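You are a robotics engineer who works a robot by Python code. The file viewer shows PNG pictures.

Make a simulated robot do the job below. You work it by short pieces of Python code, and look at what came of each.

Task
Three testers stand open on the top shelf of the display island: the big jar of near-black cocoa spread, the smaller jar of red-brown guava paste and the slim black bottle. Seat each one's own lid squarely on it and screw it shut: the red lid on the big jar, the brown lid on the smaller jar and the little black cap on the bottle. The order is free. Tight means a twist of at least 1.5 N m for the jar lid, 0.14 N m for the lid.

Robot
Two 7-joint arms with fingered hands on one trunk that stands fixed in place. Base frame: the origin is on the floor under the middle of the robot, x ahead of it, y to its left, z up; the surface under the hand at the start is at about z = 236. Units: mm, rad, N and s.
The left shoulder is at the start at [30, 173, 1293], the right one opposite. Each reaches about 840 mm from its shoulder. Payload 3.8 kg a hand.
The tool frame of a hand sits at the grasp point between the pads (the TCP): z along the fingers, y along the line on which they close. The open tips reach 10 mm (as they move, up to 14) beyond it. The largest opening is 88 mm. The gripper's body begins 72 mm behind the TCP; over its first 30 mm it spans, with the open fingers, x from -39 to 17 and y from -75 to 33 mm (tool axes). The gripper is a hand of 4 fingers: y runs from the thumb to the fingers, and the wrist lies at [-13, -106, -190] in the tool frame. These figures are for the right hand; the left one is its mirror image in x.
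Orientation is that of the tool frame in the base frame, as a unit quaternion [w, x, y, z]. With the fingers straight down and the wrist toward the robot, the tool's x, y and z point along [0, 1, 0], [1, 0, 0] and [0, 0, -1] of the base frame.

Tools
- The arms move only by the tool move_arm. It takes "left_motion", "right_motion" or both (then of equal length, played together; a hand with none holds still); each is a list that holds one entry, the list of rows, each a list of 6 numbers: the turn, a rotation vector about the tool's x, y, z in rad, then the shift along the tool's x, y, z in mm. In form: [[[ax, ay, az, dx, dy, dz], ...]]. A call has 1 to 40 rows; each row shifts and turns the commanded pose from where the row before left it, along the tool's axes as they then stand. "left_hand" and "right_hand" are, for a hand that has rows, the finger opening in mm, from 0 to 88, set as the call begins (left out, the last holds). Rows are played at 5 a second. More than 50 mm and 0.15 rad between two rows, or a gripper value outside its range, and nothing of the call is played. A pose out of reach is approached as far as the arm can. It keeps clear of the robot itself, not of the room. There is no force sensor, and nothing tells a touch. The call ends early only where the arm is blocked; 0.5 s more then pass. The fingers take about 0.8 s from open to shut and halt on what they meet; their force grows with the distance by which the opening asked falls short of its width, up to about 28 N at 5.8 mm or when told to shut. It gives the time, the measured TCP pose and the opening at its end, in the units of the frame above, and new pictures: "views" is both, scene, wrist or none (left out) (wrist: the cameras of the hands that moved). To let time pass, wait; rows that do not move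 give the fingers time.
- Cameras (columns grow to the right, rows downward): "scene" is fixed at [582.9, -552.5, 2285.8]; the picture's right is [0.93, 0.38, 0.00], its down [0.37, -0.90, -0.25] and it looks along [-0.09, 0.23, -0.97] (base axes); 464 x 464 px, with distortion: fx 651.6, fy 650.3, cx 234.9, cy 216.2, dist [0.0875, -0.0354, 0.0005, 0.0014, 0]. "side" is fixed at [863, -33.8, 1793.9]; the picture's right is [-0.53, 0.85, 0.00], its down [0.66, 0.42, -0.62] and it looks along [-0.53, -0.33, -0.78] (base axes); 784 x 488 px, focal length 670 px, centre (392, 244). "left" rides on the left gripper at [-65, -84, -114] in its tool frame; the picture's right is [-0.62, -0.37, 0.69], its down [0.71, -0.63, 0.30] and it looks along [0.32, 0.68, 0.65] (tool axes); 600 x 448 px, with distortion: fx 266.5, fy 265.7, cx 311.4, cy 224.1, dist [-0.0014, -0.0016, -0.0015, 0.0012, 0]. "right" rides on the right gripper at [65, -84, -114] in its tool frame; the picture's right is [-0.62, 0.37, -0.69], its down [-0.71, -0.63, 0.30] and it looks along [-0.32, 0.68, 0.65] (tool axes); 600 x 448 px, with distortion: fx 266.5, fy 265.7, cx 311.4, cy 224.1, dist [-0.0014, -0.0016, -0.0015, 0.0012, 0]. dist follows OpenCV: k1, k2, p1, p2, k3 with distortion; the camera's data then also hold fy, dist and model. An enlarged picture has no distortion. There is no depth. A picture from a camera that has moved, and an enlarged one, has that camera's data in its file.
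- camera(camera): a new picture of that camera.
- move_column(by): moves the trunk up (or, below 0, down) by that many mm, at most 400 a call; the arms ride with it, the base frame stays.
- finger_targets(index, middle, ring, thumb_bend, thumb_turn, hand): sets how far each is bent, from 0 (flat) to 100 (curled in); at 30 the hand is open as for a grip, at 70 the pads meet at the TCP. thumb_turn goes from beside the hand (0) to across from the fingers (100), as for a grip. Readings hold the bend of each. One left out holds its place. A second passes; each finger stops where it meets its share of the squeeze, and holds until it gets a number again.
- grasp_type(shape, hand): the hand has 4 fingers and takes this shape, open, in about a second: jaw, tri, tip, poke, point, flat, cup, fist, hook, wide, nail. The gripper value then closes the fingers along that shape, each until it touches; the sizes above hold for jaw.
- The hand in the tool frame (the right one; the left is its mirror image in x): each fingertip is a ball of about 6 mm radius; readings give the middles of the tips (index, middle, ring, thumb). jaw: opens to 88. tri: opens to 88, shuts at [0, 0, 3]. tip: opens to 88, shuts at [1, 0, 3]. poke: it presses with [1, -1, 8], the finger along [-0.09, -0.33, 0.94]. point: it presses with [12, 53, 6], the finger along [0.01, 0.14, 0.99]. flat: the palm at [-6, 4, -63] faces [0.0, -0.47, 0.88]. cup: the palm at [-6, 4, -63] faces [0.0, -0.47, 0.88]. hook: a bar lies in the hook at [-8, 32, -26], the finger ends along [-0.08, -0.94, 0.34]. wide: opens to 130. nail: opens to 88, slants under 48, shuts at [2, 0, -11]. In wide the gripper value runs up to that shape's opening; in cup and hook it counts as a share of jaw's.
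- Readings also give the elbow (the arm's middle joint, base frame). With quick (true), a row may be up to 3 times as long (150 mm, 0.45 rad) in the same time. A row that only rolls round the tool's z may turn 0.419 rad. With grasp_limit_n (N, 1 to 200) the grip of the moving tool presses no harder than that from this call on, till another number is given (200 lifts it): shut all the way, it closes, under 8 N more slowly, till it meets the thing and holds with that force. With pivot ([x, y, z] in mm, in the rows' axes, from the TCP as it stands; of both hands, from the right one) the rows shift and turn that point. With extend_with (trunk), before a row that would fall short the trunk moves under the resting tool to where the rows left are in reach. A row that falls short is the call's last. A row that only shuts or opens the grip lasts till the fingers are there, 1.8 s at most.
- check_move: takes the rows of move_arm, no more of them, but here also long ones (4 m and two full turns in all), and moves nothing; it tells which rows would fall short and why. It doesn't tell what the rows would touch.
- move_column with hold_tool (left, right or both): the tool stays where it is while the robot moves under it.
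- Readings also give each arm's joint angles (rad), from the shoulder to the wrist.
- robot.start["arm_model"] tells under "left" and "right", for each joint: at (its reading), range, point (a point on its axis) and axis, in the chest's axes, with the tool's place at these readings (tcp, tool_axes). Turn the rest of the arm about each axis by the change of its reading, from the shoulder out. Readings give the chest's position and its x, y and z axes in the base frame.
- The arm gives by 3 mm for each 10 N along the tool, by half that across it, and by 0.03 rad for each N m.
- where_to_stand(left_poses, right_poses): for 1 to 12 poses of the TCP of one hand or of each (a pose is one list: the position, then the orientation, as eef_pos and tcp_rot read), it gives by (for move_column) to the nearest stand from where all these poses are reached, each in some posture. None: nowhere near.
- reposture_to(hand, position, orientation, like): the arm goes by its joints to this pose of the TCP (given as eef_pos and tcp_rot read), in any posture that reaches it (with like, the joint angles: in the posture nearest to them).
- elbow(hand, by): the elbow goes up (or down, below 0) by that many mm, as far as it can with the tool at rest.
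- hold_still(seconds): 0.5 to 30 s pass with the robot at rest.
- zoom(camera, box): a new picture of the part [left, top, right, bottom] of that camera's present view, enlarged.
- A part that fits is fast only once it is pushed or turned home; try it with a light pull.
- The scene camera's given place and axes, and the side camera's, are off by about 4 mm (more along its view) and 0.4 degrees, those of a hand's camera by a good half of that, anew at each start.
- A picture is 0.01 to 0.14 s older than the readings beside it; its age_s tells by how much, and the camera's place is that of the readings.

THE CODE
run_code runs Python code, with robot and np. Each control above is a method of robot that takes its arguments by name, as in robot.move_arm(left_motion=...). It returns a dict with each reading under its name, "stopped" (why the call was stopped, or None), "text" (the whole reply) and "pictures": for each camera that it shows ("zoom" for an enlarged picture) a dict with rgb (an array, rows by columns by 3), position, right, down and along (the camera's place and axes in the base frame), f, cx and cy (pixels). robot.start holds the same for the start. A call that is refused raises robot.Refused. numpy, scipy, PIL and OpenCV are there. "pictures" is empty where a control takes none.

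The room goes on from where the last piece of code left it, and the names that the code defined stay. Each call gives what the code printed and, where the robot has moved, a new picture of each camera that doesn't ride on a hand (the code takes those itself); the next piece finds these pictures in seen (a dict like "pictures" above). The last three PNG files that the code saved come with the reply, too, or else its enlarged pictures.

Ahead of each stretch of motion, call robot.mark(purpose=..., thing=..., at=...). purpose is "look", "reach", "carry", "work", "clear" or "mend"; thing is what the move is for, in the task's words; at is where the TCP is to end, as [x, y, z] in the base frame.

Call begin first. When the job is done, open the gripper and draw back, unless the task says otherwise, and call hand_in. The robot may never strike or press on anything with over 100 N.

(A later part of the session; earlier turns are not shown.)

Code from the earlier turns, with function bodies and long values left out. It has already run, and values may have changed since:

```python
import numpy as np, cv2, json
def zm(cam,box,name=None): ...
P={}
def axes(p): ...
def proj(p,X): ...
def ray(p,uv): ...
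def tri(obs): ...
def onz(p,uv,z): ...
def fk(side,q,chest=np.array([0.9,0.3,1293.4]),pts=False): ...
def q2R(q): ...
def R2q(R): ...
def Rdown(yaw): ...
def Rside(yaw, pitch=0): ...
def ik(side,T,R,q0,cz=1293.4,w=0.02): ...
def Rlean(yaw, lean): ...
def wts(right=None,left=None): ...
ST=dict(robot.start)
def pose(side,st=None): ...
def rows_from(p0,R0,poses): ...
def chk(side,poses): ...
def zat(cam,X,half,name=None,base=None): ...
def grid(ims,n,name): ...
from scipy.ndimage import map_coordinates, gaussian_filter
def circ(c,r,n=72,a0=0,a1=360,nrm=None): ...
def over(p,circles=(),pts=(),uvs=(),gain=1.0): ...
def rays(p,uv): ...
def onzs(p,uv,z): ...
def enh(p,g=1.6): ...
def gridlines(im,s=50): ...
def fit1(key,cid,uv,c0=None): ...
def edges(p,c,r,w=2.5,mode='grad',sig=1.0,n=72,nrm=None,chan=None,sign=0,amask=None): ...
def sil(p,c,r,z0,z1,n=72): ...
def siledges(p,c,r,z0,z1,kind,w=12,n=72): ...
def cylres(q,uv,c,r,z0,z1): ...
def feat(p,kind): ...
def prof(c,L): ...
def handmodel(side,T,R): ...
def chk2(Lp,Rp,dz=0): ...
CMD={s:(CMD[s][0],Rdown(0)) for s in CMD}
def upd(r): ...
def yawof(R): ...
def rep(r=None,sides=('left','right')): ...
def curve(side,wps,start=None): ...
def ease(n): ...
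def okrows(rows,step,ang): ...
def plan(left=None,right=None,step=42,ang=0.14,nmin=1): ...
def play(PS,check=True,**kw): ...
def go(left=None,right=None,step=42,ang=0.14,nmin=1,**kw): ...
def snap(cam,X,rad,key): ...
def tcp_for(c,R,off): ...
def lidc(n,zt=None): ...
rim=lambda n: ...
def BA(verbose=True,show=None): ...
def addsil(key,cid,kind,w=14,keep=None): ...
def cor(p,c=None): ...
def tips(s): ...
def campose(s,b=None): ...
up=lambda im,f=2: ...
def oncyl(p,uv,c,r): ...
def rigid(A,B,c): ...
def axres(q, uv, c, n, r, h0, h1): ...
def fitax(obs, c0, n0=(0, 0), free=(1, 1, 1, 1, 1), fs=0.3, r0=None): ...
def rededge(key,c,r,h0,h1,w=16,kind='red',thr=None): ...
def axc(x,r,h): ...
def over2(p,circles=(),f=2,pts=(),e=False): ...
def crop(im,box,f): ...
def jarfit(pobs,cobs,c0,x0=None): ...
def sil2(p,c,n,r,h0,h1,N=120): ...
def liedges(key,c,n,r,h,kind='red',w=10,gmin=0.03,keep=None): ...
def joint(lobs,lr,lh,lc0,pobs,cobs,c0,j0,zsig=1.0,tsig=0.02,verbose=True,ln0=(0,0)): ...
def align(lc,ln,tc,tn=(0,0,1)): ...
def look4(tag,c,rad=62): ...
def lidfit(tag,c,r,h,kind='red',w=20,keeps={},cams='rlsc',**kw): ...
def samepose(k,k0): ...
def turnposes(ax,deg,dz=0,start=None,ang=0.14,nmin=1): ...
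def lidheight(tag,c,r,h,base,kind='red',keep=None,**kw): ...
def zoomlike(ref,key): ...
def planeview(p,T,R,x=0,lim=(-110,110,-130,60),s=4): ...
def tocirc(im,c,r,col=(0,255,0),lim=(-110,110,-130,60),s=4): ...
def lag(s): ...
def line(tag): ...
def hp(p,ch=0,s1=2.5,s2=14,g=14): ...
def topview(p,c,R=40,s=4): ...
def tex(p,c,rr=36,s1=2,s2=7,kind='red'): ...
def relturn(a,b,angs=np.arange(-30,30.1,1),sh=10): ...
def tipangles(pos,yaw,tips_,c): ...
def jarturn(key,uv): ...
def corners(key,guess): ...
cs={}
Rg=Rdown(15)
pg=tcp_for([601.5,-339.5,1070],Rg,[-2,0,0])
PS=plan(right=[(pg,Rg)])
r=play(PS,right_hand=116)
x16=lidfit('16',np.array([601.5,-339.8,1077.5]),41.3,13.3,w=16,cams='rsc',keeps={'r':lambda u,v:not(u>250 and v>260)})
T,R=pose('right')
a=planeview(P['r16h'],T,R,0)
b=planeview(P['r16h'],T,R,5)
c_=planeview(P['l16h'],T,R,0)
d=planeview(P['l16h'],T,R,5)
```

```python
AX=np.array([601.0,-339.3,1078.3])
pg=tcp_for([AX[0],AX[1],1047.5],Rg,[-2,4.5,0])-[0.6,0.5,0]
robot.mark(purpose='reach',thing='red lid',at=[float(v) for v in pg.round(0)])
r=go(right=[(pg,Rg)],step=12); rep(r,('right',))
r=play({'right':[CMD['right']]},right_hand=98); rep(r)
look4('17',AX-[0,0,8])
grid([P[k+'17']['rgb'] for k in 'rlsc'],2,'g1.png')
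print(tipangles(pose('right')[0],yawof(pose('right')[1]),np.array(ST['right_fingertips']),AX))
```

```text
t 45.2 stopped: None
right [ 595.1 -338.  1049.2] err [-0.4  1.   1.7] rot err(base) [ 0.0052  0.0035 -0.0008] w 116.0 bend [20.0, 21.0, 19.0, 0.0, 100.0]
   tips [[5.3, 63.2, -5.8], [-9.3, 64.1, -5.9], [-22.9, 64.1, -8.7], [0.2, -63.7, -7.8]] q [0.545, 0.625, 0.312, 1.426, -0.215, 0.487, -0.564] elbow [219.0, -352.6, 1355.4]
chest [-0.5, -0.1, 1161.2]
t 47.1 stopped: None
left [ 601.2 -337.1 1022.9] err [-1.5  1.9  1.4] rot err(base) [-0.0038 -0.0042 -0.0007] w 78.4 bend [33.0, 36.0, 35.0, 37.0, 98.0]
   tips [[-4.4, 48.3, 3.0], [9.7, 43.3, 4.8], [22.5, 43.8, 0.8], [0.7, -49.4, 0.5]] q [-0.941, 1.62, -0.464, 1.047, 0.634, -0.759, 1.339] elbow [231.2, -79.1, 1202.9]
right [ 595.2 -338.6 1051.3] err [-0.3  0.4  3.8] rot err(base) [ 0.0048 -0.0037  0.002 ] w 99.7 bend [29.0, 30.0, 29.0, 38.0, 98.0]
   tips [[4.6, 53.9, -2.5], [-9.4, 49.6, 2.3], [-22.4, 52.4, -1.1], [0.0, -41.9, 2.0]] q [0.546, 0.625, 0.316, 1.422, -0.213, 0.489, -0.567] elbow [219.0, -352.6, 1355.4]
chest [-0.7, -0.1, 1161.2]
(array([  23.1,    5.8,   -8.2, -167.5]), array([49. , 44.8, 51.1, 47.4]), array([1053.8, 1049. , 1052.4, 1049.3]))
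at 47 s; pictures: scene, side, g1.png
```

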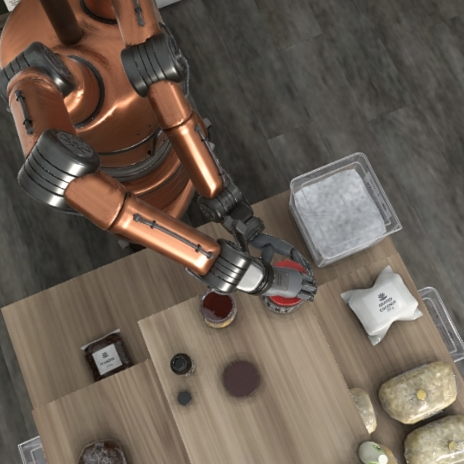

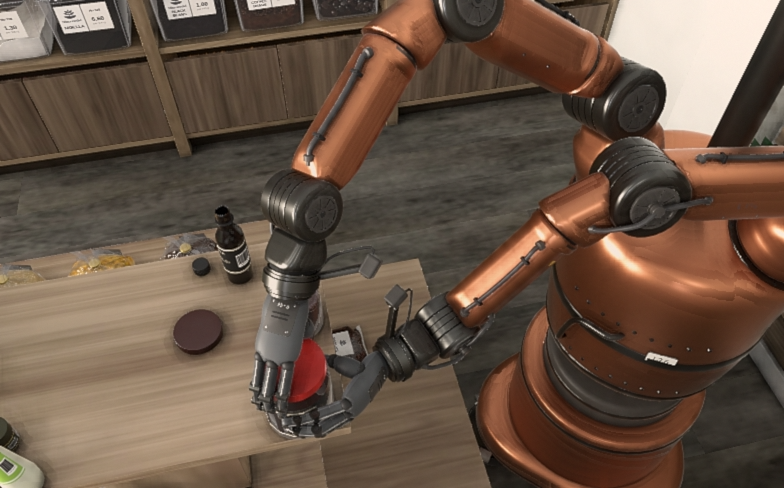

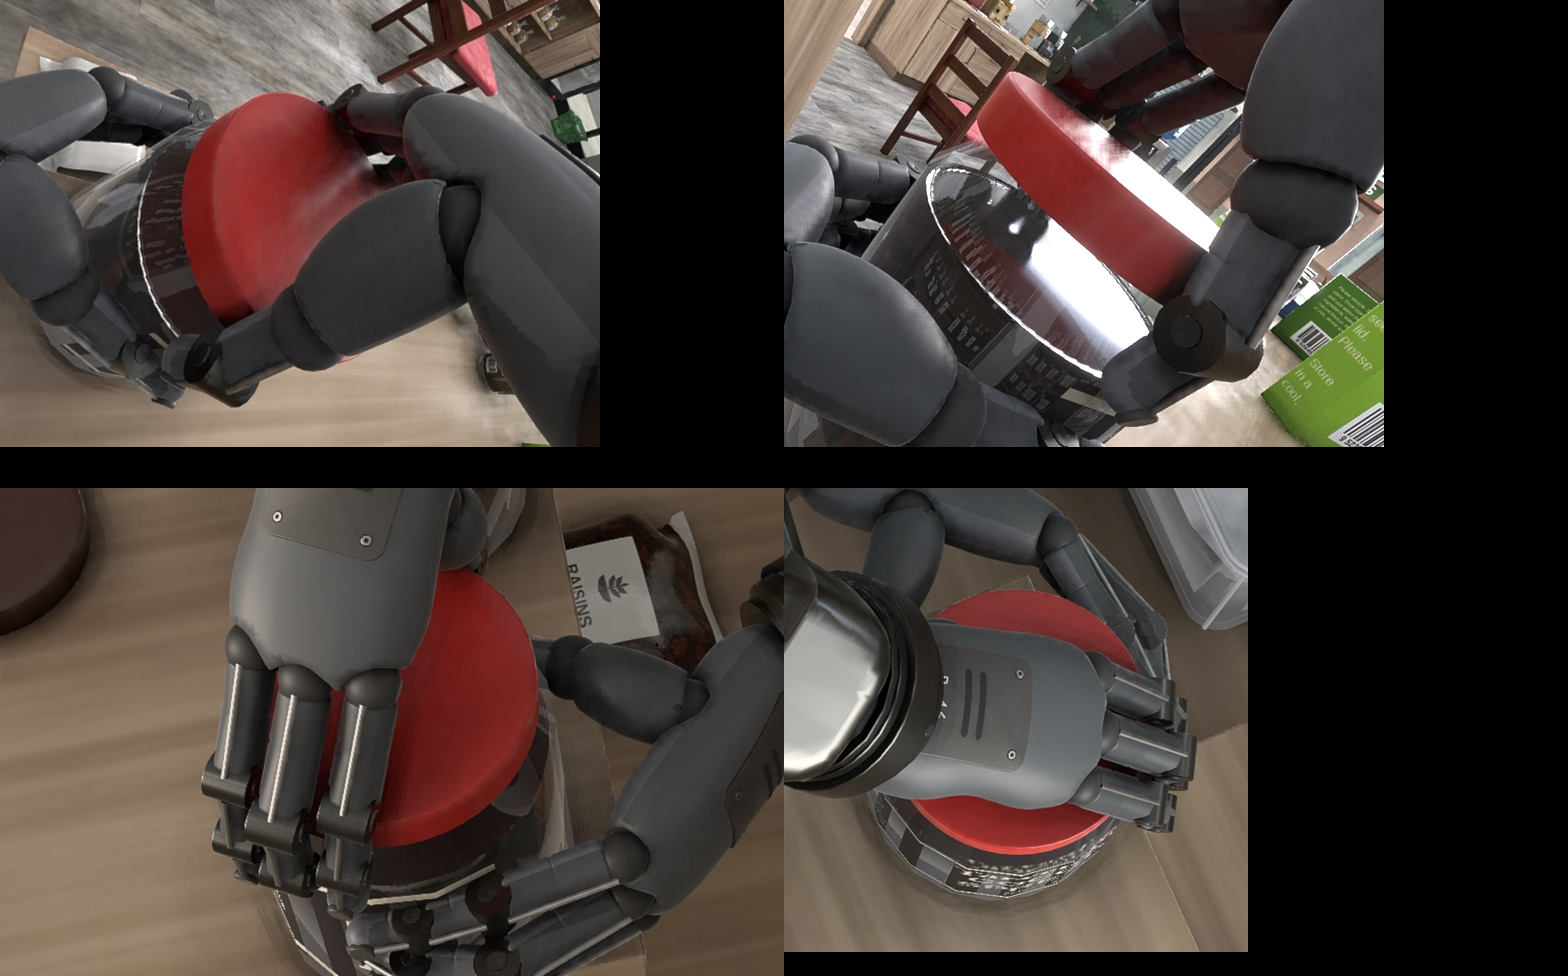

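```python
def tipinfo(c=None):
    c=AX if c is None else c
    T,R=pose('right');W=T+np.array(ST['right_fingertips'])@R.T;d=W[:,:2]-c[:2]
    print('    tips ang',np.degrees(np.arctan2(d[:,1],d[:,0])).round(0),'rad',np.linalg.norm(d,axis=1).round(1),'z',W[:,2].round(1),'lid in tool',(R.T@(c-T)).round(1),'w',ST['right_grip_width'],'chest z',ST['chest position'][2])
p,R=CMD['right']
r=play({'right':[(p,R)]*2},right_hand=108); line('open');tipinfo()
robot.mark(purpose='work',thing='red lid',at=[float(v) for v in (p-[0,0,10]).round(0)])
r=play({'right':[(p-[0,0,3],R),(p-[0,0,7],R)]}); line('press 7');tipinfo()
look4('18',AX-[0,0,8])
grid([P[k+'18']['rgb'] for k in 'rlsc'],2,'g1.png')
```

```text
open R [1.5 0.3 2. ] [ 0.004  0.005 -0.001] L [-1.5  2.   1.4] [-0.002 -0.005  0.004] | Nm R -0.04 L -0.10 [25.0, 27.0, 25.0, 38.0, 98.0] [33.0, 36.0, 35.0, 37.0, 98.0]
    tips ang [  23.    7.   -8. -165.] rad [55.2 52.1 56.2 52. ] z [1054.4 1049.4 1052.6 1050.3] lid in tool [ -1.5   3.6 -28.8] w 104.3 chest z 1161.2
press 7 R [1.7 1.  6.4] [ 0.005 -0.006  0.002] L [-1.6  2.   1.5] [-0.003 -0.005  0.   ] | Nm R 0.05 L 0.03 [28.0, 27.0, 25.0, 38.0, 98.0] [33.0, 36.0, 35.0, 37.0, 98.0]
    tips ang [  25.    7.   -7. -165.] rad [52.5 52.4 56.3 51.6] z [1048.8 1047.4 1050.6 1047.1] lid in tool [ -2.1   3.6 -31.4] w 102.7 chest z 1161.3
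at 49 s; pictures: scene, side, g1.png
```

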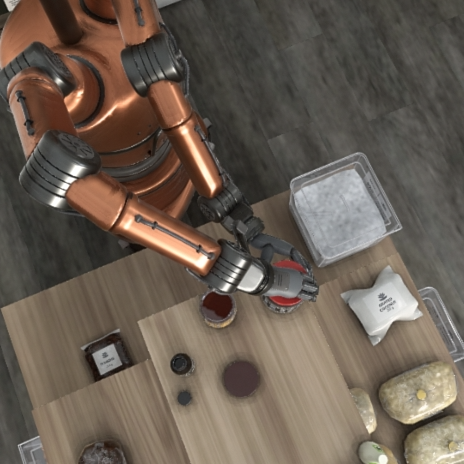

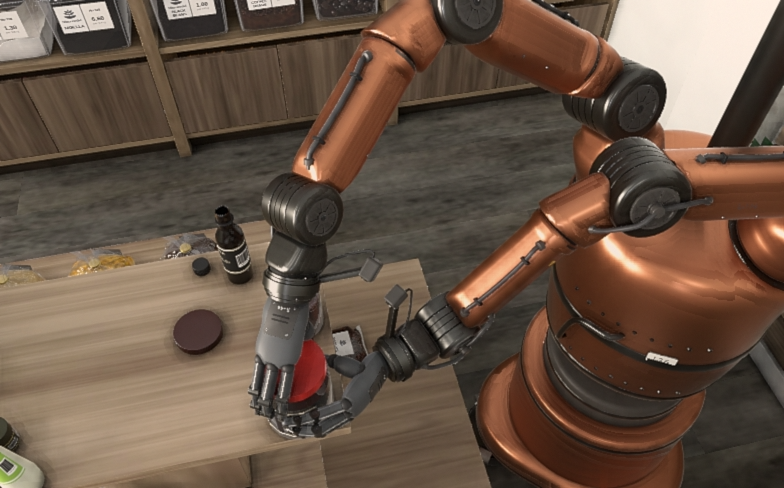

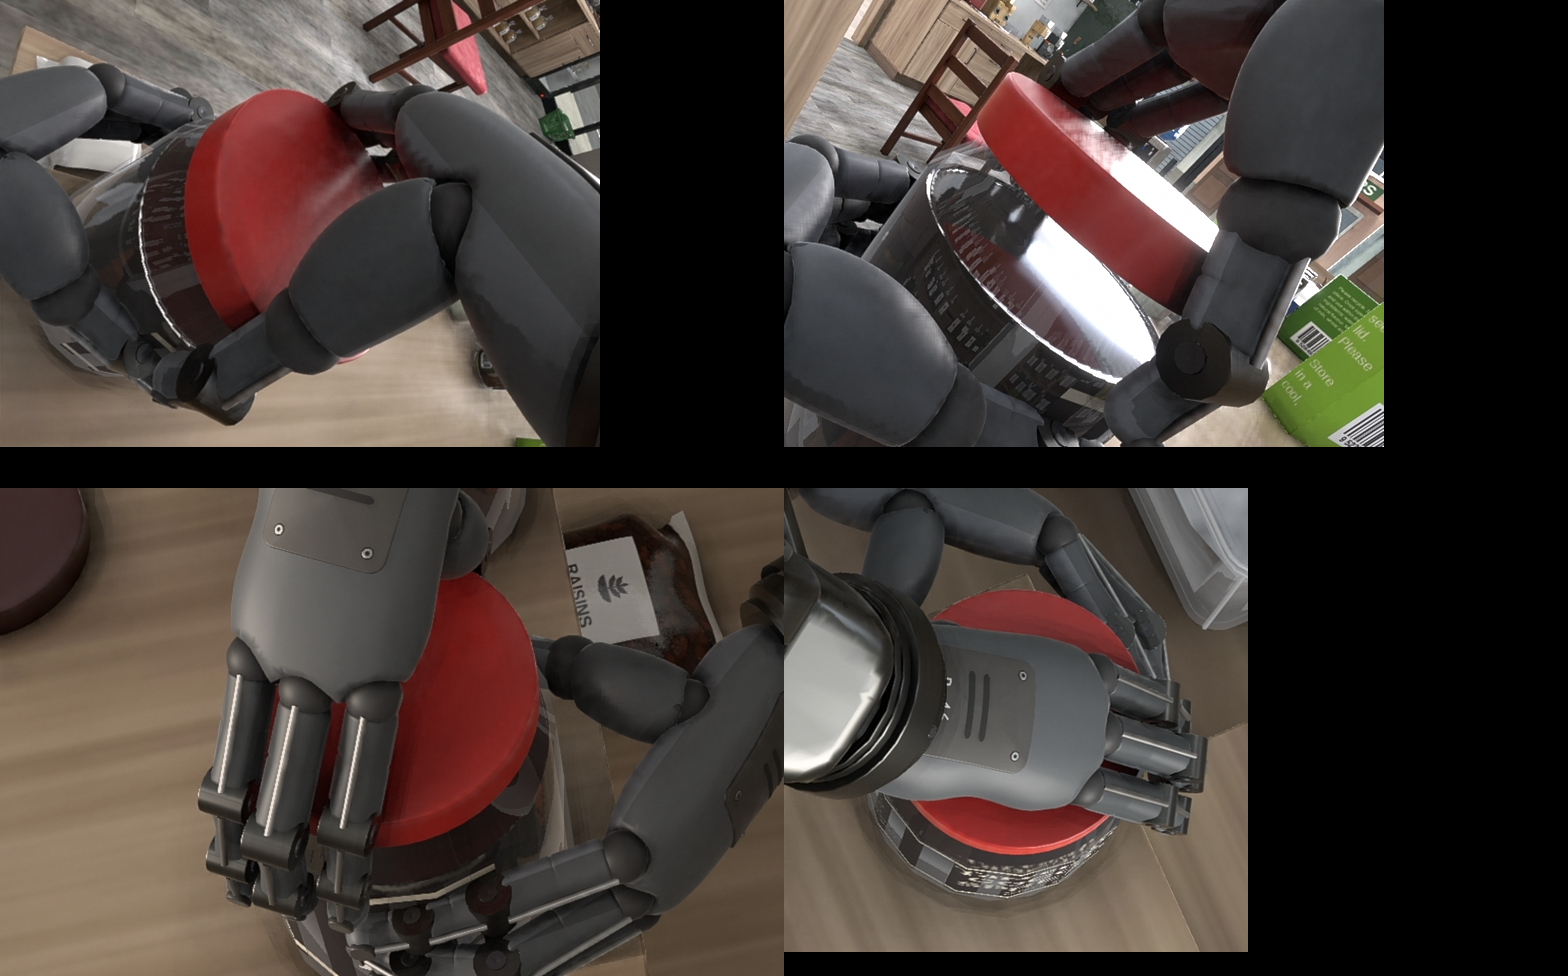

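```python
r=upd(robot.finger_targets(index=23,middle=23,ring=24,thumb_bend=0,hand='right')); line('targets');tipinfo();print(ST['right_fingertips'],ST['right_shape'])
look4('19',AX-[0,0,8])
grid([P[k+'19']['rgb'] for k in 'rlsc'],2,'g1.png')
```

```text
targets R [2.5 1.8 7.1] [ 0.005 -0.006 -0.001] L [-1.6  2.1  1.5] [-0.003 -0.003  0.002] | Nm R -0.04 L -0.04 [21.0, 23.0, 24.0, 0.0, 100.0] [33.0, 36.0, 35.0, 37.0, 98.0]
    tips ang [  23.    9.   -6. -161.] rad [59.2 58.3 58.4 65.3] z [1051.5 1045.5 1049.9 1052.2] lid in tool [ -2.7   2.6 -30.7] w 108.8 chest z 1162.5
[[5.6, 61.0, -3.4], [-8.8, 60.3, 2.5], [-24.0, 56.8, -1.9], [-6.9, -62.8, -5.1]] fingers
at 50 s; pictures: scene, side, g1.png
```

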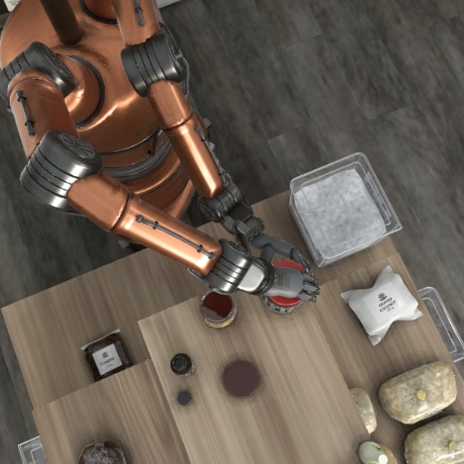

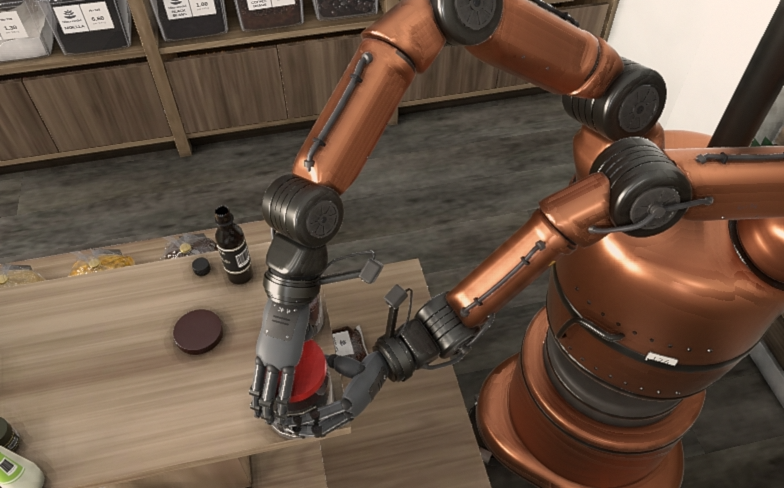

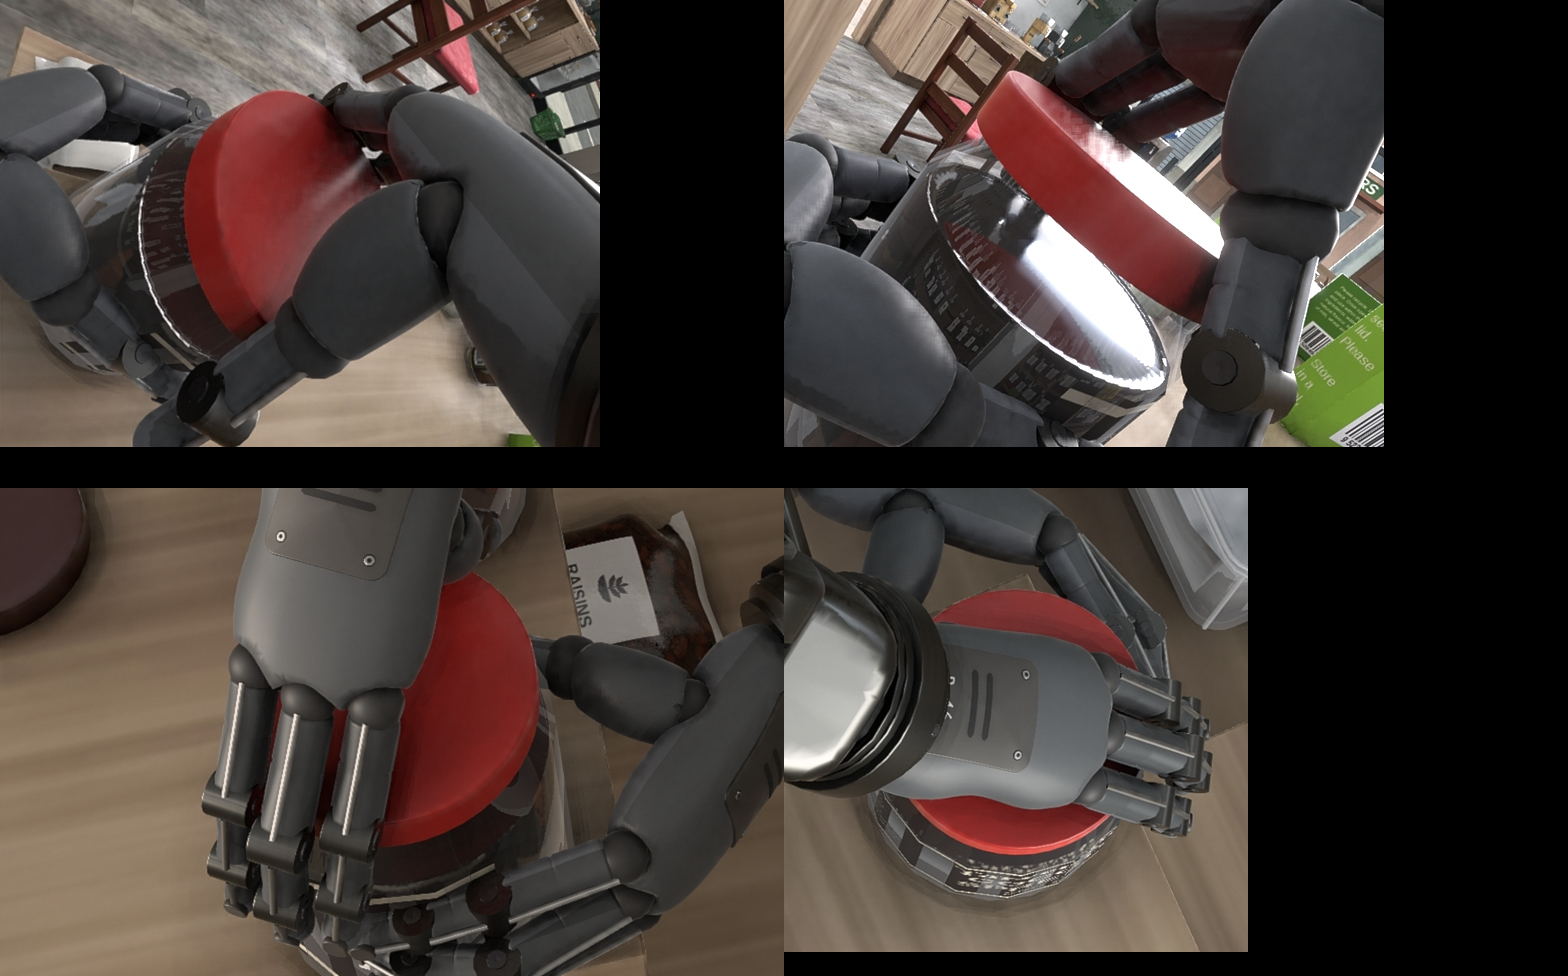

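```python
B0=[0.0005,0.001];tot=0;hist=[]
robot.mark(purpose='work',thing='red lid',at=[float(v) for v in CMD['right'][0].round(0)])
for d,dz in ((5,-5),(4,-1),(3,-1),(3,0)):
    r=play({'right':turnposes(AX,-d,dz,nmin=2 if dz<-3 else 1)});tot+=d
    tr,tl,el=line(str(tot));hist.append(tr);tipinfo()
    if tr>2.0 or tl>1.7 or tr<max(hist)-0.25 or np.linalg.norm(el[:2]-[-1.5,2])>3.5 or pose('right')[0][2]<1041: break
rep(r)
look4('20',AX-[0,0,8])
grid([P[k+'20']['rgb'] for k in 'rlsc'],2,'g1.png')
```

```text
5 R [ 0.1  2.2 10.3] [-0.004 -0.007  0.007] L [-1.8  2.   1.6] [-0.004 -0.004 -0.001] | Nm R 0.21 L 0.06 [20.0, 23.0, 24.0, 4.0, 100.0] [33.0, 36.0, 35.0, 37.0, 98.0]
    tips ang [  21.    5.  -11. -156.] rad [59.1 55.8 55.9 67.3] z [1051.4 1043.7 1048.2 1053. ] lid in tool [ -4.    4.9 -32.4] w 110.2 chest z 1161.4
9 R [ 2.5  1.3 11.8] [-0.001 -0.013  0.011] L [-1.7  1.9  1.7] [-0.004 -0.004 -0.001] | Nm R 0.36 L 0.06 [21.0, 23.0, 24.0, 0.0, 100.0] [32.0, 36.0, 35.0, 37.0, 98.0]
    tips ang [  17.    1.  -15. -156.] rad [59.1 58.  58.2 65.5] z [1051.3 1044.6 1049.  1053.6] lid in tool [ -2.8   3.  -32. ] w 109.8 chest z 1161.4
12 R [ 2.4  3.3 11.7] [-0.001 -0.01   0.016] L [-0.7  1.   1.5] [-0.003 -0.003 -0.004] | Nm R 0.50 L 0.16 [24.0, 23.0, 24.0, 0.0, 100.0] [32.0, 36.0, 35.0, 37.0, 98.0]
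    tips ang [  18.    0.  -16. -170.] rad [57.1 57.9 57.5 62.9] z [1048.6 1043.3 1047.7 1050.1] lid in tool [ -4.9   2.9 -33.1] w 105.3 chest z 1161.4
15 R [ 2.5  4.6 11.4] [-0.001 -0.016  0.017] L [-0.7  1.   1.5] [-0.006 -0.006 -0.006] | Nm R 0.55 L 0.23 [24.0, 23.0, 24.0, 0.0, 100.0] [32.0, 36.0, 35.0, 37.0, 98.0]
    tips ang [  18.   -1.  -17. -173.] rad [57.3 57.8 57.  62.9] z [1048.6 1043.4 1047.7 1049.5] lid in tool [ -6.4   3.1 -33.3] w 105.3 chest z 1162.0
t 53.2 stopped: None
left [ 602. -338. 1023.] err [-0.7  1.   1.5] rot err(base) [-0.0065 -0.0058 -0.0058] w 78.6 bend [32.0, 36.0, 35.0, 37.0, 98.0]
   tips [[-4.4, 48.3, 3.0], [9.4, 42.8, 4.9], [24.8, 45.3, 1.4], [0.7, -49.4, 0.5]] q [-0.939, 1.621, -0.463, 1.042, 0.625, -0.756, 1.344] elbow [231.6, -76.0, 1203.8]
right [ 598.3 -333.  1044.9] err [ 2.5  4.6 11.4] rot err(base) [-0.0014 -0.0156  0.017 ] w 105.3 bend [24.0, 23.0, 24.0, 0.0, 100.0]
   tips [[10.0, 57.6, -2.8], [-8.8, 60.3, 2.5], [-24.0, 56.8, -1.9], [-13.2, -59.9, -5.5]] q [0.314, 0.585, 0.024, 1.524, -0.267, 0.316, -0.216] elbow [227.8, -317.1, 1373.4]
chest [0.9, 1.8, 1162.0]
at 53 s; pictures: scene, side, g1.png
```

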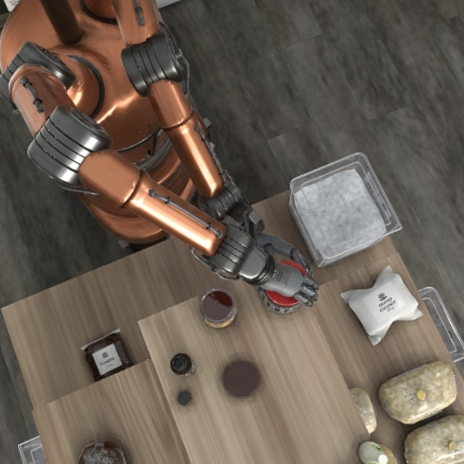

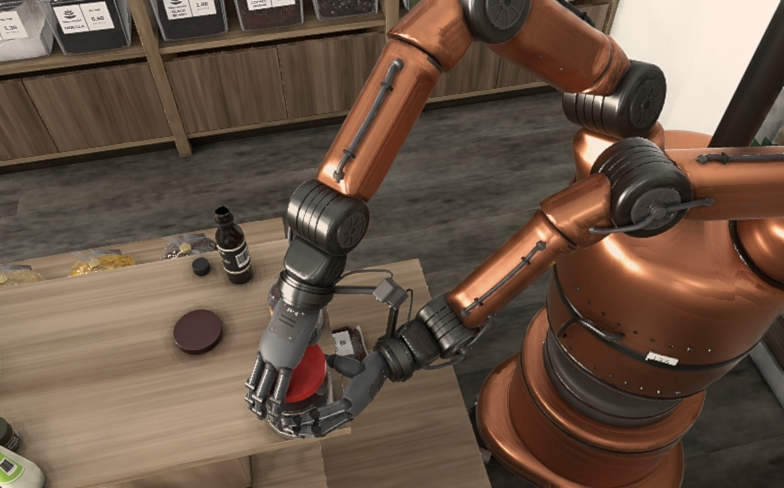

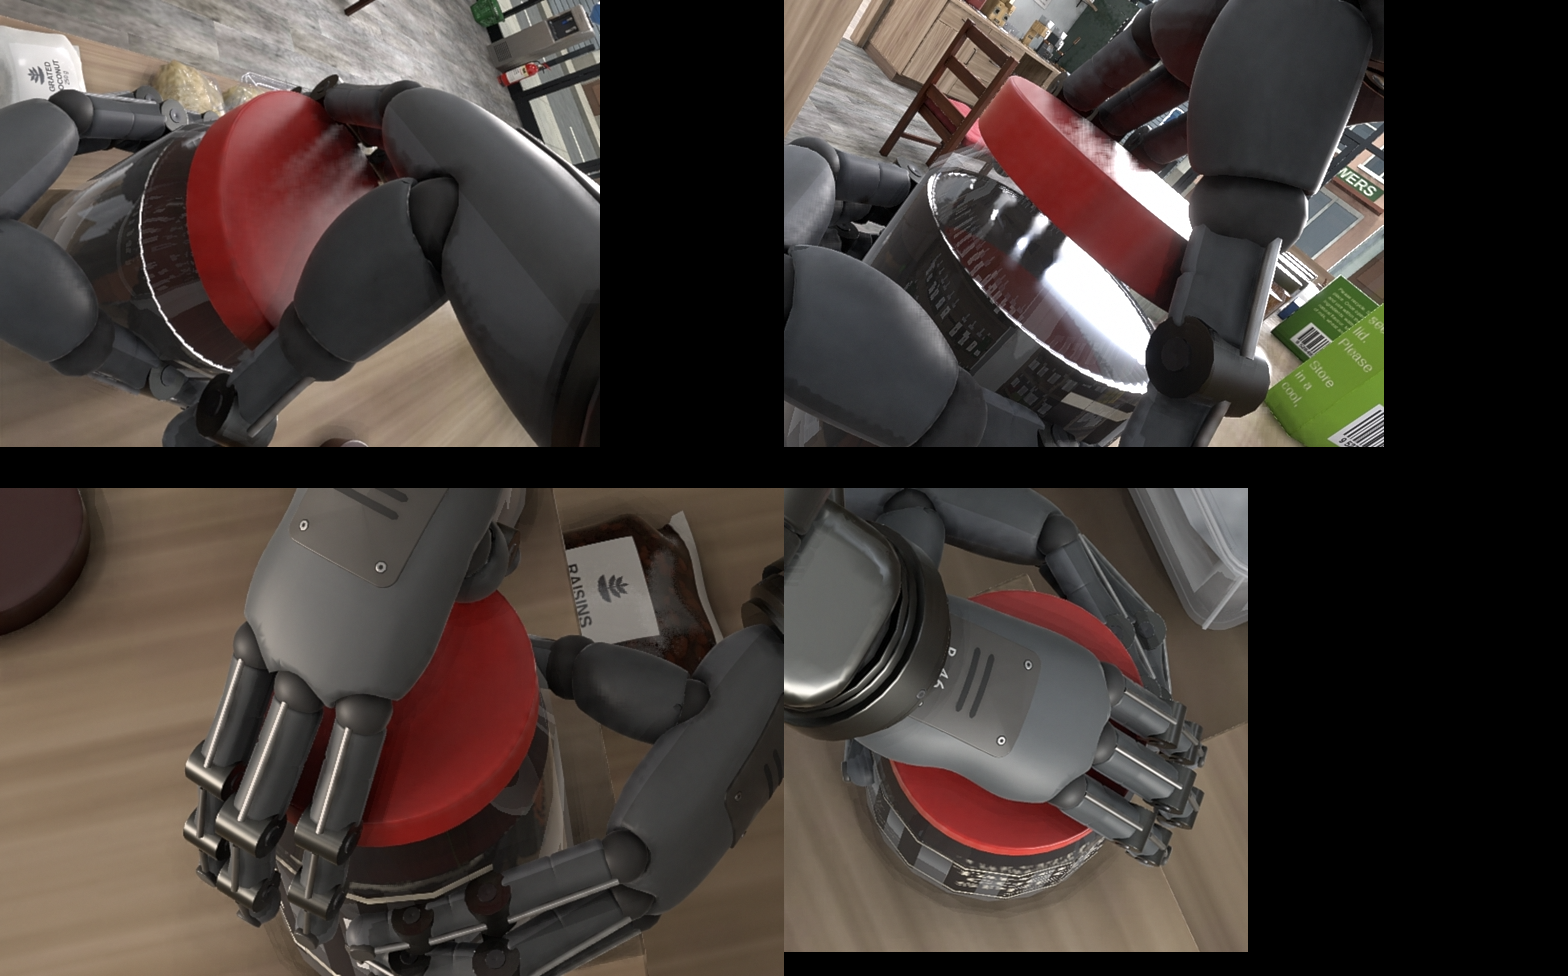

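```python
def edgeprofile(p,c,r,a0,a1,w=1.2,step=0.25,kind='red',n=(0,0,1)):
    q=cor(p);F=feat0(p,kind);A=np.arange(a0,a1,step);ds=np.linspace(-w,w,49);H,W=F.shape;out=[]
    for a in A:
        X=np.array(c)+np.outer(r+ds,[np.cos(np.radians(a)),np.sin(np.radians(a)),0]);u=proj(q,X)-0.5
        if u.min()<2 or u[:,0].max()>W-3 or u[:,1].max()>H-3: out.append(np.nan);continue
        v=map_coordinates(F,[u[:,1],u[:,0]],order=1);g=np.clip(-np.gradient(v),0,None);j=g.argmax();lo,hi=max(j-7,0),j+8
        g2=g[lo:hi]**2;out.append((ds[lo:hi]*g2).sum()/(g2.sum()+1e-12))
    return A,np.array(out)
def feat0(p,kind):
    im=gaussian_filter(p['rgb'].astype(float),(0.7,0.7,0))
    return im[:,:,0]-im[:,:,1] if kind=='red' else -im[:,:,1]
snap('left',AX+[-36,20,-13],10,'l20z');snap('right',AX+[-15,38,-10],12,'r20z')
import matplotlib; matplotlib.use('Agg'); import matplotlib.pyplot as plt
fig,ax=plt.subplots(4,2,figsize=(14,10))
for i,(k,a0,a1) in enumerate((('l20z',110,185),('r20z',80,160),('l20',105,185),('r20',80,165))):
    x,d=fitax([(k,liedges(k,AX,[0,0,1],41.3,13.3,w=30,gmin=0.02),41.3,-13.3,0)],AX,free=(1,1,0,0,0))
    A,e=edgeprofile(P[k],[x[0],x[1],AX[2]-13.3],41.3,a0,a1,w=2.5 if k[0]=='l' else 1.2)
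    m=np.isfinite(e);A,e=A[m],e[m];e=e-np.polyval(np.polyfit(A,e,4),A);ax[i,0].plot(A,e);ax[i,0].set_title(k)
    N=np.arange(10,140);ax[i,1].plot(N,[abs((e*np.exp(1j*n*np.radians(A))).mean())*2 for n in N])
plt.savefig('g1.png');plt.close()
grid([P['l20z']['rgb'],P['r20z']['rgb']],2,'g2.png')
```

```text
Traceback (most recent call last):
  File "code60", line 14, in <module>
    import matplotlib; matplotlib.use('Agg'); import matplotlib.pyplot as plt
    ^^^^^^^^^^^^^^^^^
ModuleNotFoundError: No module named 'matplotlib'
at 53 s; pictures: 577_zoom.png, 579_zoom.png
```

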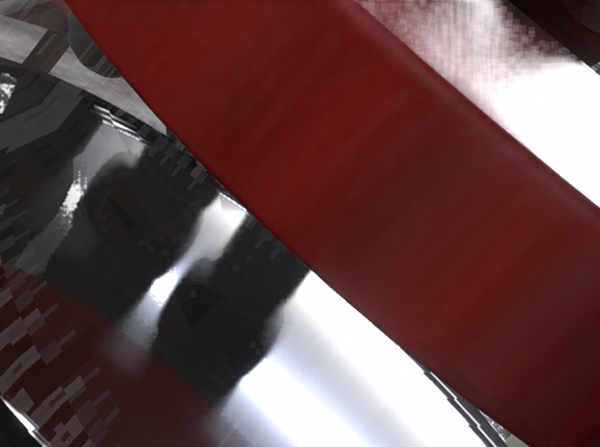

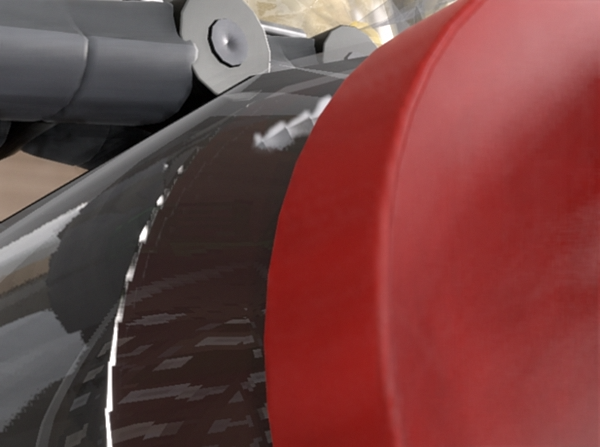

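```python
def plot(x,y,W=700,H=200,title=''):
    im=np.full((H,W,3),255,np.uint8);x=np.array(x,float);y=np.array(y,float)
    X=((x-x.min())/(np.ptp(x)+1e-9)*(W-20)+10);Y=(H-15-(y-y.min())/(np.ptp(y)+1e-9)*(H-40))
    cv2.polylines(im,[np.stack([X,Y],1).astype(np.int32)],False,(0,0,200),1,cv2.LINE_AA)
    cv2.putText(im,f'{title} x {x.min():.0f}..{x.max():.0f} y {y.min():.3f}..{y.max():.3f} argmax {x[y.argmax()]:.1f}',(5,14),0,0.45,(0,0,0));return im
def ripple(k,c,a0,a1,r=41.3,h=13.3,kind='red',w=1.5):
    x,d=fitax([(k,liedges(k,c,[0,0,1],r,h,kind,w=30,gmin=0.02 if kind=='red' else 2),r,-h,0)],c,free=(1,1,0,0,0))
    A,e=edgeprofile(P[k],[x[0],x[1],c[2]-h],r,a0,a1,w=w,kind=kind)
    m=np.isfinite(e);A,e=A[m],e[m];e=e-np.polyval(np.polyfit(A-A.mean(),e,5),A-A.mean());return A,e,x
ims=[]
for k,a0,a1 in (('r20z',85,160),('r20',80,165),('r19',95,175),('r14t',60,140)):
    A,e,x=ripple(k,AX,a0,a1);N=np.arange(15,140);ims+=[plot(A,e,title=k),plot(N,[abs((e*np.exp(1j*n*np.radians(A))).mean())*2 for n in N])]
grid(ims,2,'g1.png')
```

```text
at 53 s; pictures: g1.png
```

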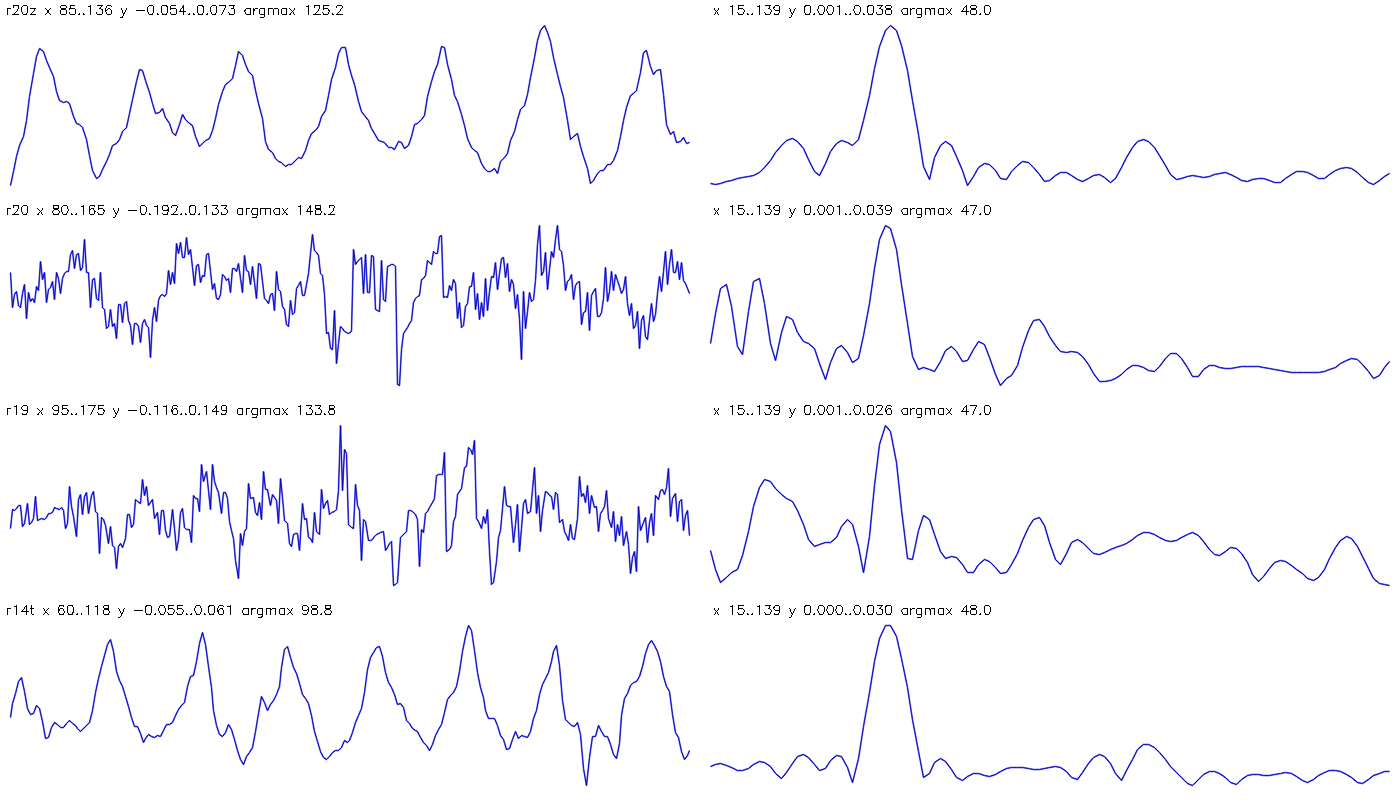

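```python
def phase(k,c,r=41.3,h=13.3,N=48,kind='red',span=50,w=1.5):
    cam=np.array(P[k]['position']);a=np.degrees(np.arctan2(cam[1]-c[1],cam[0]-c[0]))
    T,R=campose('right',P[k]);y=yawof(R)
    A,e,x=ripple(k,c,y+88,y+152,r,h,kind,w)
    z=(np.clip(e,-.12,.12)*np.exp(1j*N*np.radians(A))).mean()*2
    return round(float(np.degrees(np.angle(z))/N%(360/N)),1),round(float(abs(z)),3),x[:2]
def jarang(k,c,z=1038.6,r=45.0,a0=-25,a1=50):
    # angle of the label's top line corners, from the side camera
    p=P[k];q=cor(p);F=gaussian_filter(p['rgb'].astype(float).sum(2),0.8);A=np.arange(a0,a1,0.25);ds=np.linspace(-3.2,2.2,55);out=[]
    for a in A:
        X=np.array([c[0],c[1],z])+np.outer(r+ds,[np.cos(np.radians(a)),np.sin(np.radians(a)),0]);u=proj(q,X)-0.5
        v=map_coordinates(F,[u[:,1],u[:,0]],order=1);g=np.clip(v-0.75*v.max(),0,None);out.append((ds*g).sum()/g.sum())
    e=np.array(out);e=e-np.polyval(np.polyfit(A,e,2),A);N=360/23.3
    zz=(e*np.exp(1j*N*np.radians(A))).mean()*2;return round(float(np.degrees(np.angle(zz))/N%23.3),1),round(float(abs(zz)),2)
for t in ('12','13','14','15','16','17','18','19','20'):
    ph=phase('r'+t,AX); print(t,ph,'jar',jarang('s'+t,AX if t not in('15',) else AX+[-1.5,-1.5,0]))
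print(phase('r20z',AX),phase('r14t',AX))
```

```text
12 (4.8, 0.031, array([ 602.15, -339.97])) jar (3.5, 0.37)
13 (5.2, 0.041, array([ 602.07, -339.71])) jar (4.7, 0.36)
14 (0.8, 0.028, array([ 599.22, -340.84])) jar (1.6, 0.29)
15 (2.7, 0.031, array([ 598.65, -340.07])) jar (1.9, 0.3)
16 (5.8, 0.034, array([ 601.25, -339.08])) jar (20.0, 0.12)
17 (5.7, 0.039, array([ 601.03, -339.15])) jar (17.3, 0.47)
18 (5.9, 0.04, array([ 601.62, -338.65])) jar (21.2, 0.55)
19 (6.1, 0.026, array([ 601.4 , -338.81])) jar (21.7, 0.84)
20 (5.1, 0.037, array([ 601.43, -339.03])) jar (4.1, 0.35)
(5.2, 0.036, array([ 601.6, -339.1])) (1.1, 0.032, array([ 599.41, -341.03]))
at 53 s; pictures: none, as the robot has not moved
```

```python
AX=np.array([601.3,-339.1,1078.0])
Rg=Rdown(10); pg=tcp_for([AX[0],AX[1],1073.0],Rg,[-3,-2,0])-[0.6,0.5,0]
robot.mark(purpose='mend',thing='red lid',at=[float(v) for v in pg.round(0)])
pm,Rm=pose('right')
r=go(right=[(pm+[-1.5,-3,6],Rdown(3)),(pg,Rg)],step=14,right_hand=108); print(ST['right_shape']); line('up');tipinfo()
r=play({'right':[CMD['right']]},right_hand=0); line('shut');tipinfo();print(ST['right_fingertips'])
r=upd(robot.hold_still(seconds=1.0)); line('settled');tipinfo();print(ST['right_fingertips'])
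snap('left',AX+[-44,-8,-6],22,'l21z');snap('side',AX+[44,8,-6],30,'s21z');snap('right',AX+Rg@[-5,44,6],22,'r21z');snap('right',AX+Rg@[0,-44,6],22,'r21y')
grid([np.clip((P[k]['rgb']/255.)**0.6*255,0,255).astype(np.uint8) for k in('l21z','s21z','r21z','r21y')],2,'g1.png')
```

```text
wide
up R [ 0.3 -0.   2.4] [ 0.001  0.002 -0.003] L [-0.5  0.6  1.3] [-0.004 -0.004 -0.005] | Nm R -0.12 L 0.19 [23.0, 23.0, 21.0, 0.0, 100.0] [32.0, 36.0, 35.0, 37.0, 98.0]
    tips ang [  17.    4.   -8. -173.] rad [62.1 63.2 65.4 58. ] z [1079.8 1078.  1081.2 1078.9] lid in tool [-2.6 -1.6 -2.6] w 109.4 chest z 1161.2
shut R [1.6 0.4 4. ] [ 0.003  0.003 -0.   ] L [-0.6  0.7  1.6] [-0.003 -0.006 -0.003] | Nm R -0.03 L 0.12 [40.0, 39.0, 42.0, 35.0, 98.0] [33.0, 36.0, 35.0, 37.0, 98.0]
    tips ang [  21.    1.  -18. -173.] rad [42.1 43.6 45.6 47.4] z [1073.7 1073.8 1075.9 1076. ] lid in tool [-2.7 -2.9 -1. ] w 71.4 chest z 1161.2
[[5.4, 38.4, 3.2], [-9.5, 40.2, 3.1], [-24.1, 37.4, 0.9], [0.0, -50.2, 1.1]]
settled R [1.4 0.3 4.3] [ 0.001  0.007 -0.003] L [-0.8  0.7  1.8] [-0.002 -0.01  -0.003] | Nm R -0.12 L 0.13 [40.0, 39.0, 42.0, 34.0, 98.0] [33.0, 36.0, 35.0, 37.0, 98.0]
    tips ang [  21.    1.  -18. -173.] rad [41.9 43.4 44.8 47.6] z [1073.8 1073.9 1076.4 1076.5] lid in tool [-2.7 -2.7 -0.7] w 77.8 chest z 1161.2
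[[5.4, 38.4, 3.2], [-9.5, 40.2, 3.1], [-23.5, 37.0, 0.6], [0.0, -50.2, 1.1]]
at 58 s; pictures: scene, side, g1.png
```

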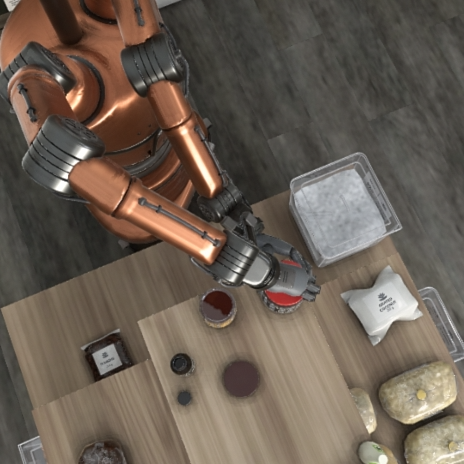

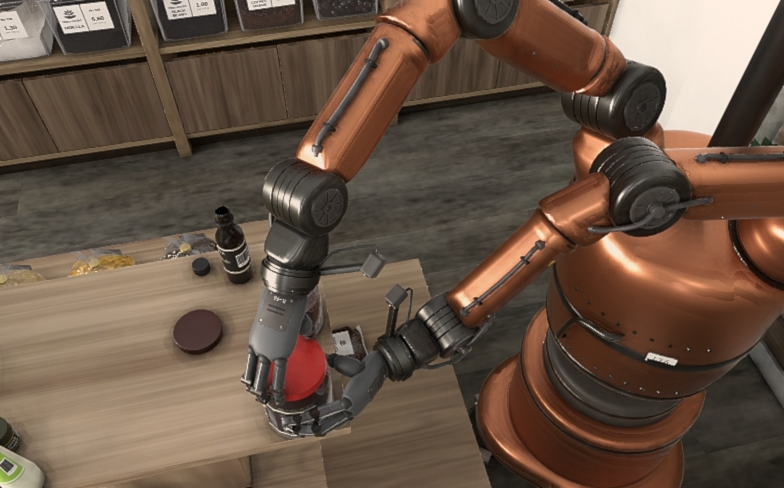

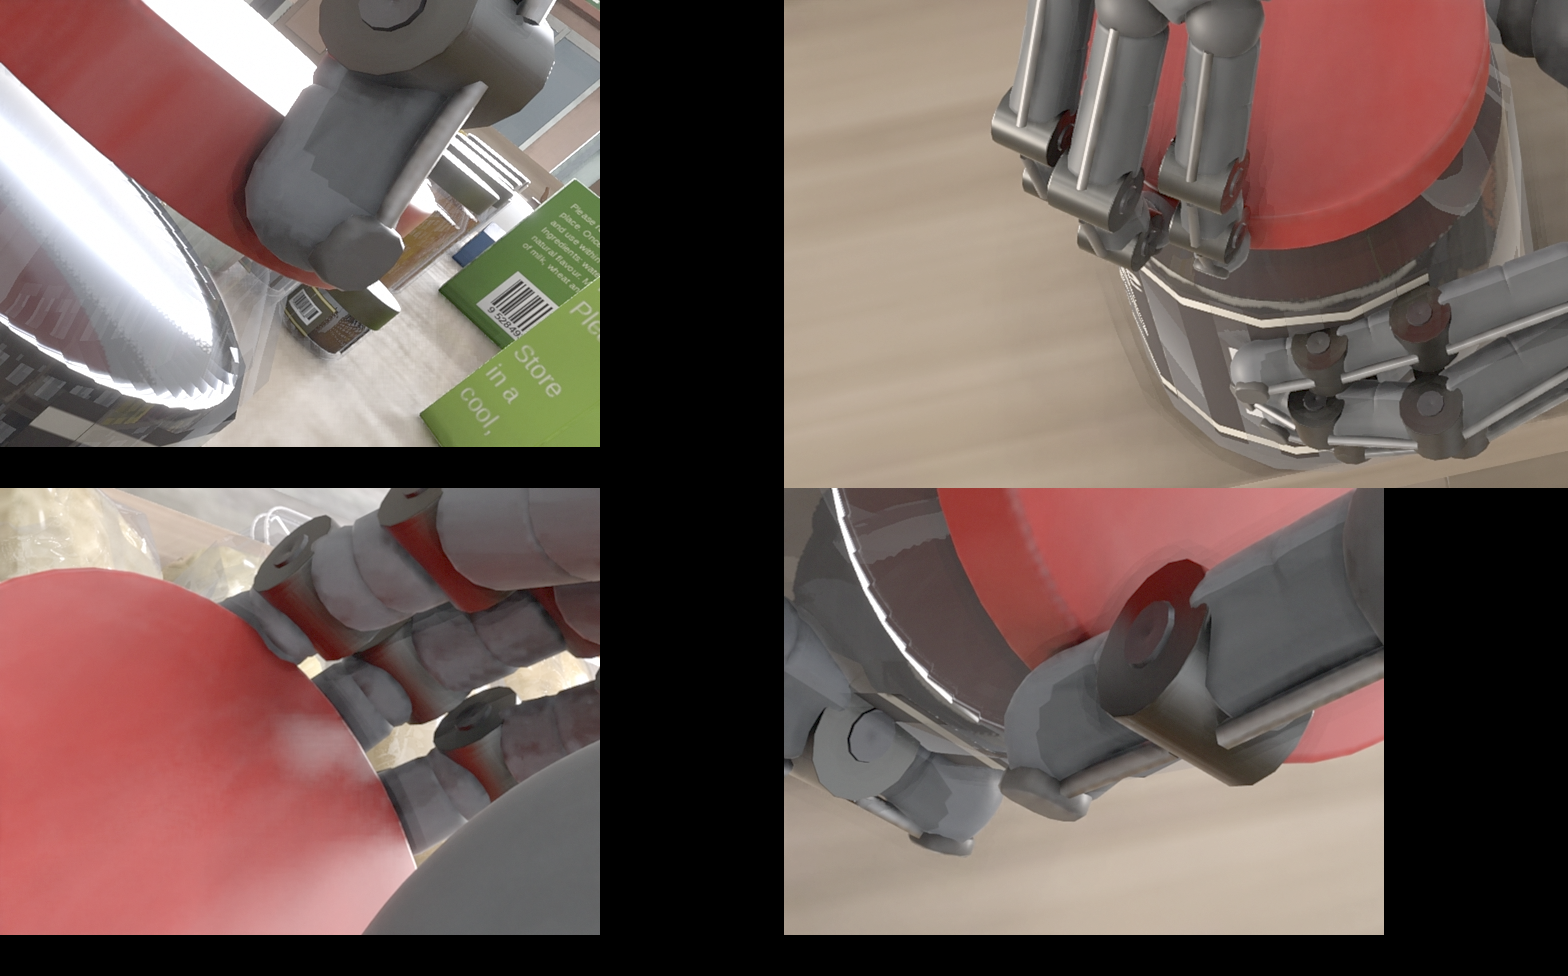

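```python
p,R=CMD['right'];p=p+R@[0,2,0]
robot.mark(purpose='work',thing='red lid',at=[float(v) for v in (p-[0,0,8]).round(0)])
zs=[]
for dz in (4,8,11,14):
    r=play({'right':[(p-[0,0,dz],R)]}); line('down %d'%dz);tipinfo()
    if pose('right')[0][2]<1073.2: break
print(ST['right_fingertips'],ST['chest axes'])
snap('left',AX+[-44,-8,-6],22,'l22z');snap('side',AX+[44,8,-6],30,'s22z')
grid([np.clip((P[k]['rgb']/255.)**0.6*255,0,255).astype(np.uint8) for k in('l21z','l22z','s21z','s22z')],2,'g1.png')
```

```text
down 4 R [2.1 1.  6.4] [-0.002  0.007 -0.003] L [-0.4  1.   1.5] [-0.001 -0.008  0.001] | Nm R -0.12 L -0.00 [41.0, 40.0, 43.0, 34.0, 98.0] [33.0, 36.0, 35.0, 37.0, 98.0]
    tips ang [  19.    1.  -16. -173.] rad [44.3 44.9 47.1 45.3] z [1071.9 1073.1 1074.6 1075.8] lid in tool [-3.2 -5.5 -2.6] w 77.1 chest z 1161.3
down 8 R [ 1.6  2.7 10.9] [-0.     0.006 -0.003] L [-0.5  1.1  1.6] [-0.001 -0.004  0.002] | Nm R -0.12 L -0.05 [41.0, 40.0, 43.0, 34.0, 98.0] [33.0, 36.0, 35.0, 37.0, 98.0]
    tips ang [  21.    3.  -14. -175.] rad [44.4 44.5 45.2 46.9] z [1072.5 1073.7 1076.  1075.5] lid in tool [-5.  -5.3 -2.1] w 77.1 chest z 1161.7
down 11 R [ 2.8  1.3 13.5] [-0.003 -0.    -0.006] L [-0.6  1.2  1.6] [-0.003 -0.006  0.001] | Nm R -0.22 L -0.01 [42.0, 41.0, 43.0, 28.0, 98.0] [33.0, 36.0, 35.0, 37.0, 98.0]
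    tips ang [  21.    1.  -16. -174.] rad [44.2 44.6 46.7 46.1] z [1072.4 1071.8 1075.9 1076.2] lid in tool [-3.4 -6.3 -2.5] w 76.2 chest z 1161.7
down 14 R [ 2.9  1.2 16.3] [-0.004 -0.002 -0.006] L [-0.6  1.2  1.7] [-0.003 -0.006  0.001] | Nm R -0.22 L -0.01 [42.0, 41.0, 44.0, 28.0, 98.0] [33.0, 36.0, 35.0, 37.0, 98.0]
    tips ang [  21.    2.  -17. -174.] rad [43.8 45.1 45.8 46.6] z [1072.3 1072.3 1075.8 1075.1] lid in tool [-3.3 -6.3 -2.7] w 76.5 chest z 1161.7
[[5.6, 36.5, 3.0], [-9.5, 38.3, 3.1], [-24.1, 34.5, -0.4], [-0.4, -52.9, 0.1]] [[1.0, 0.0, 0.001], [0.0, 1.0, -0.0005], [-0.001, 0.0005, 1.0]]
at 60 s; pictures: scene, side, g1.png
```

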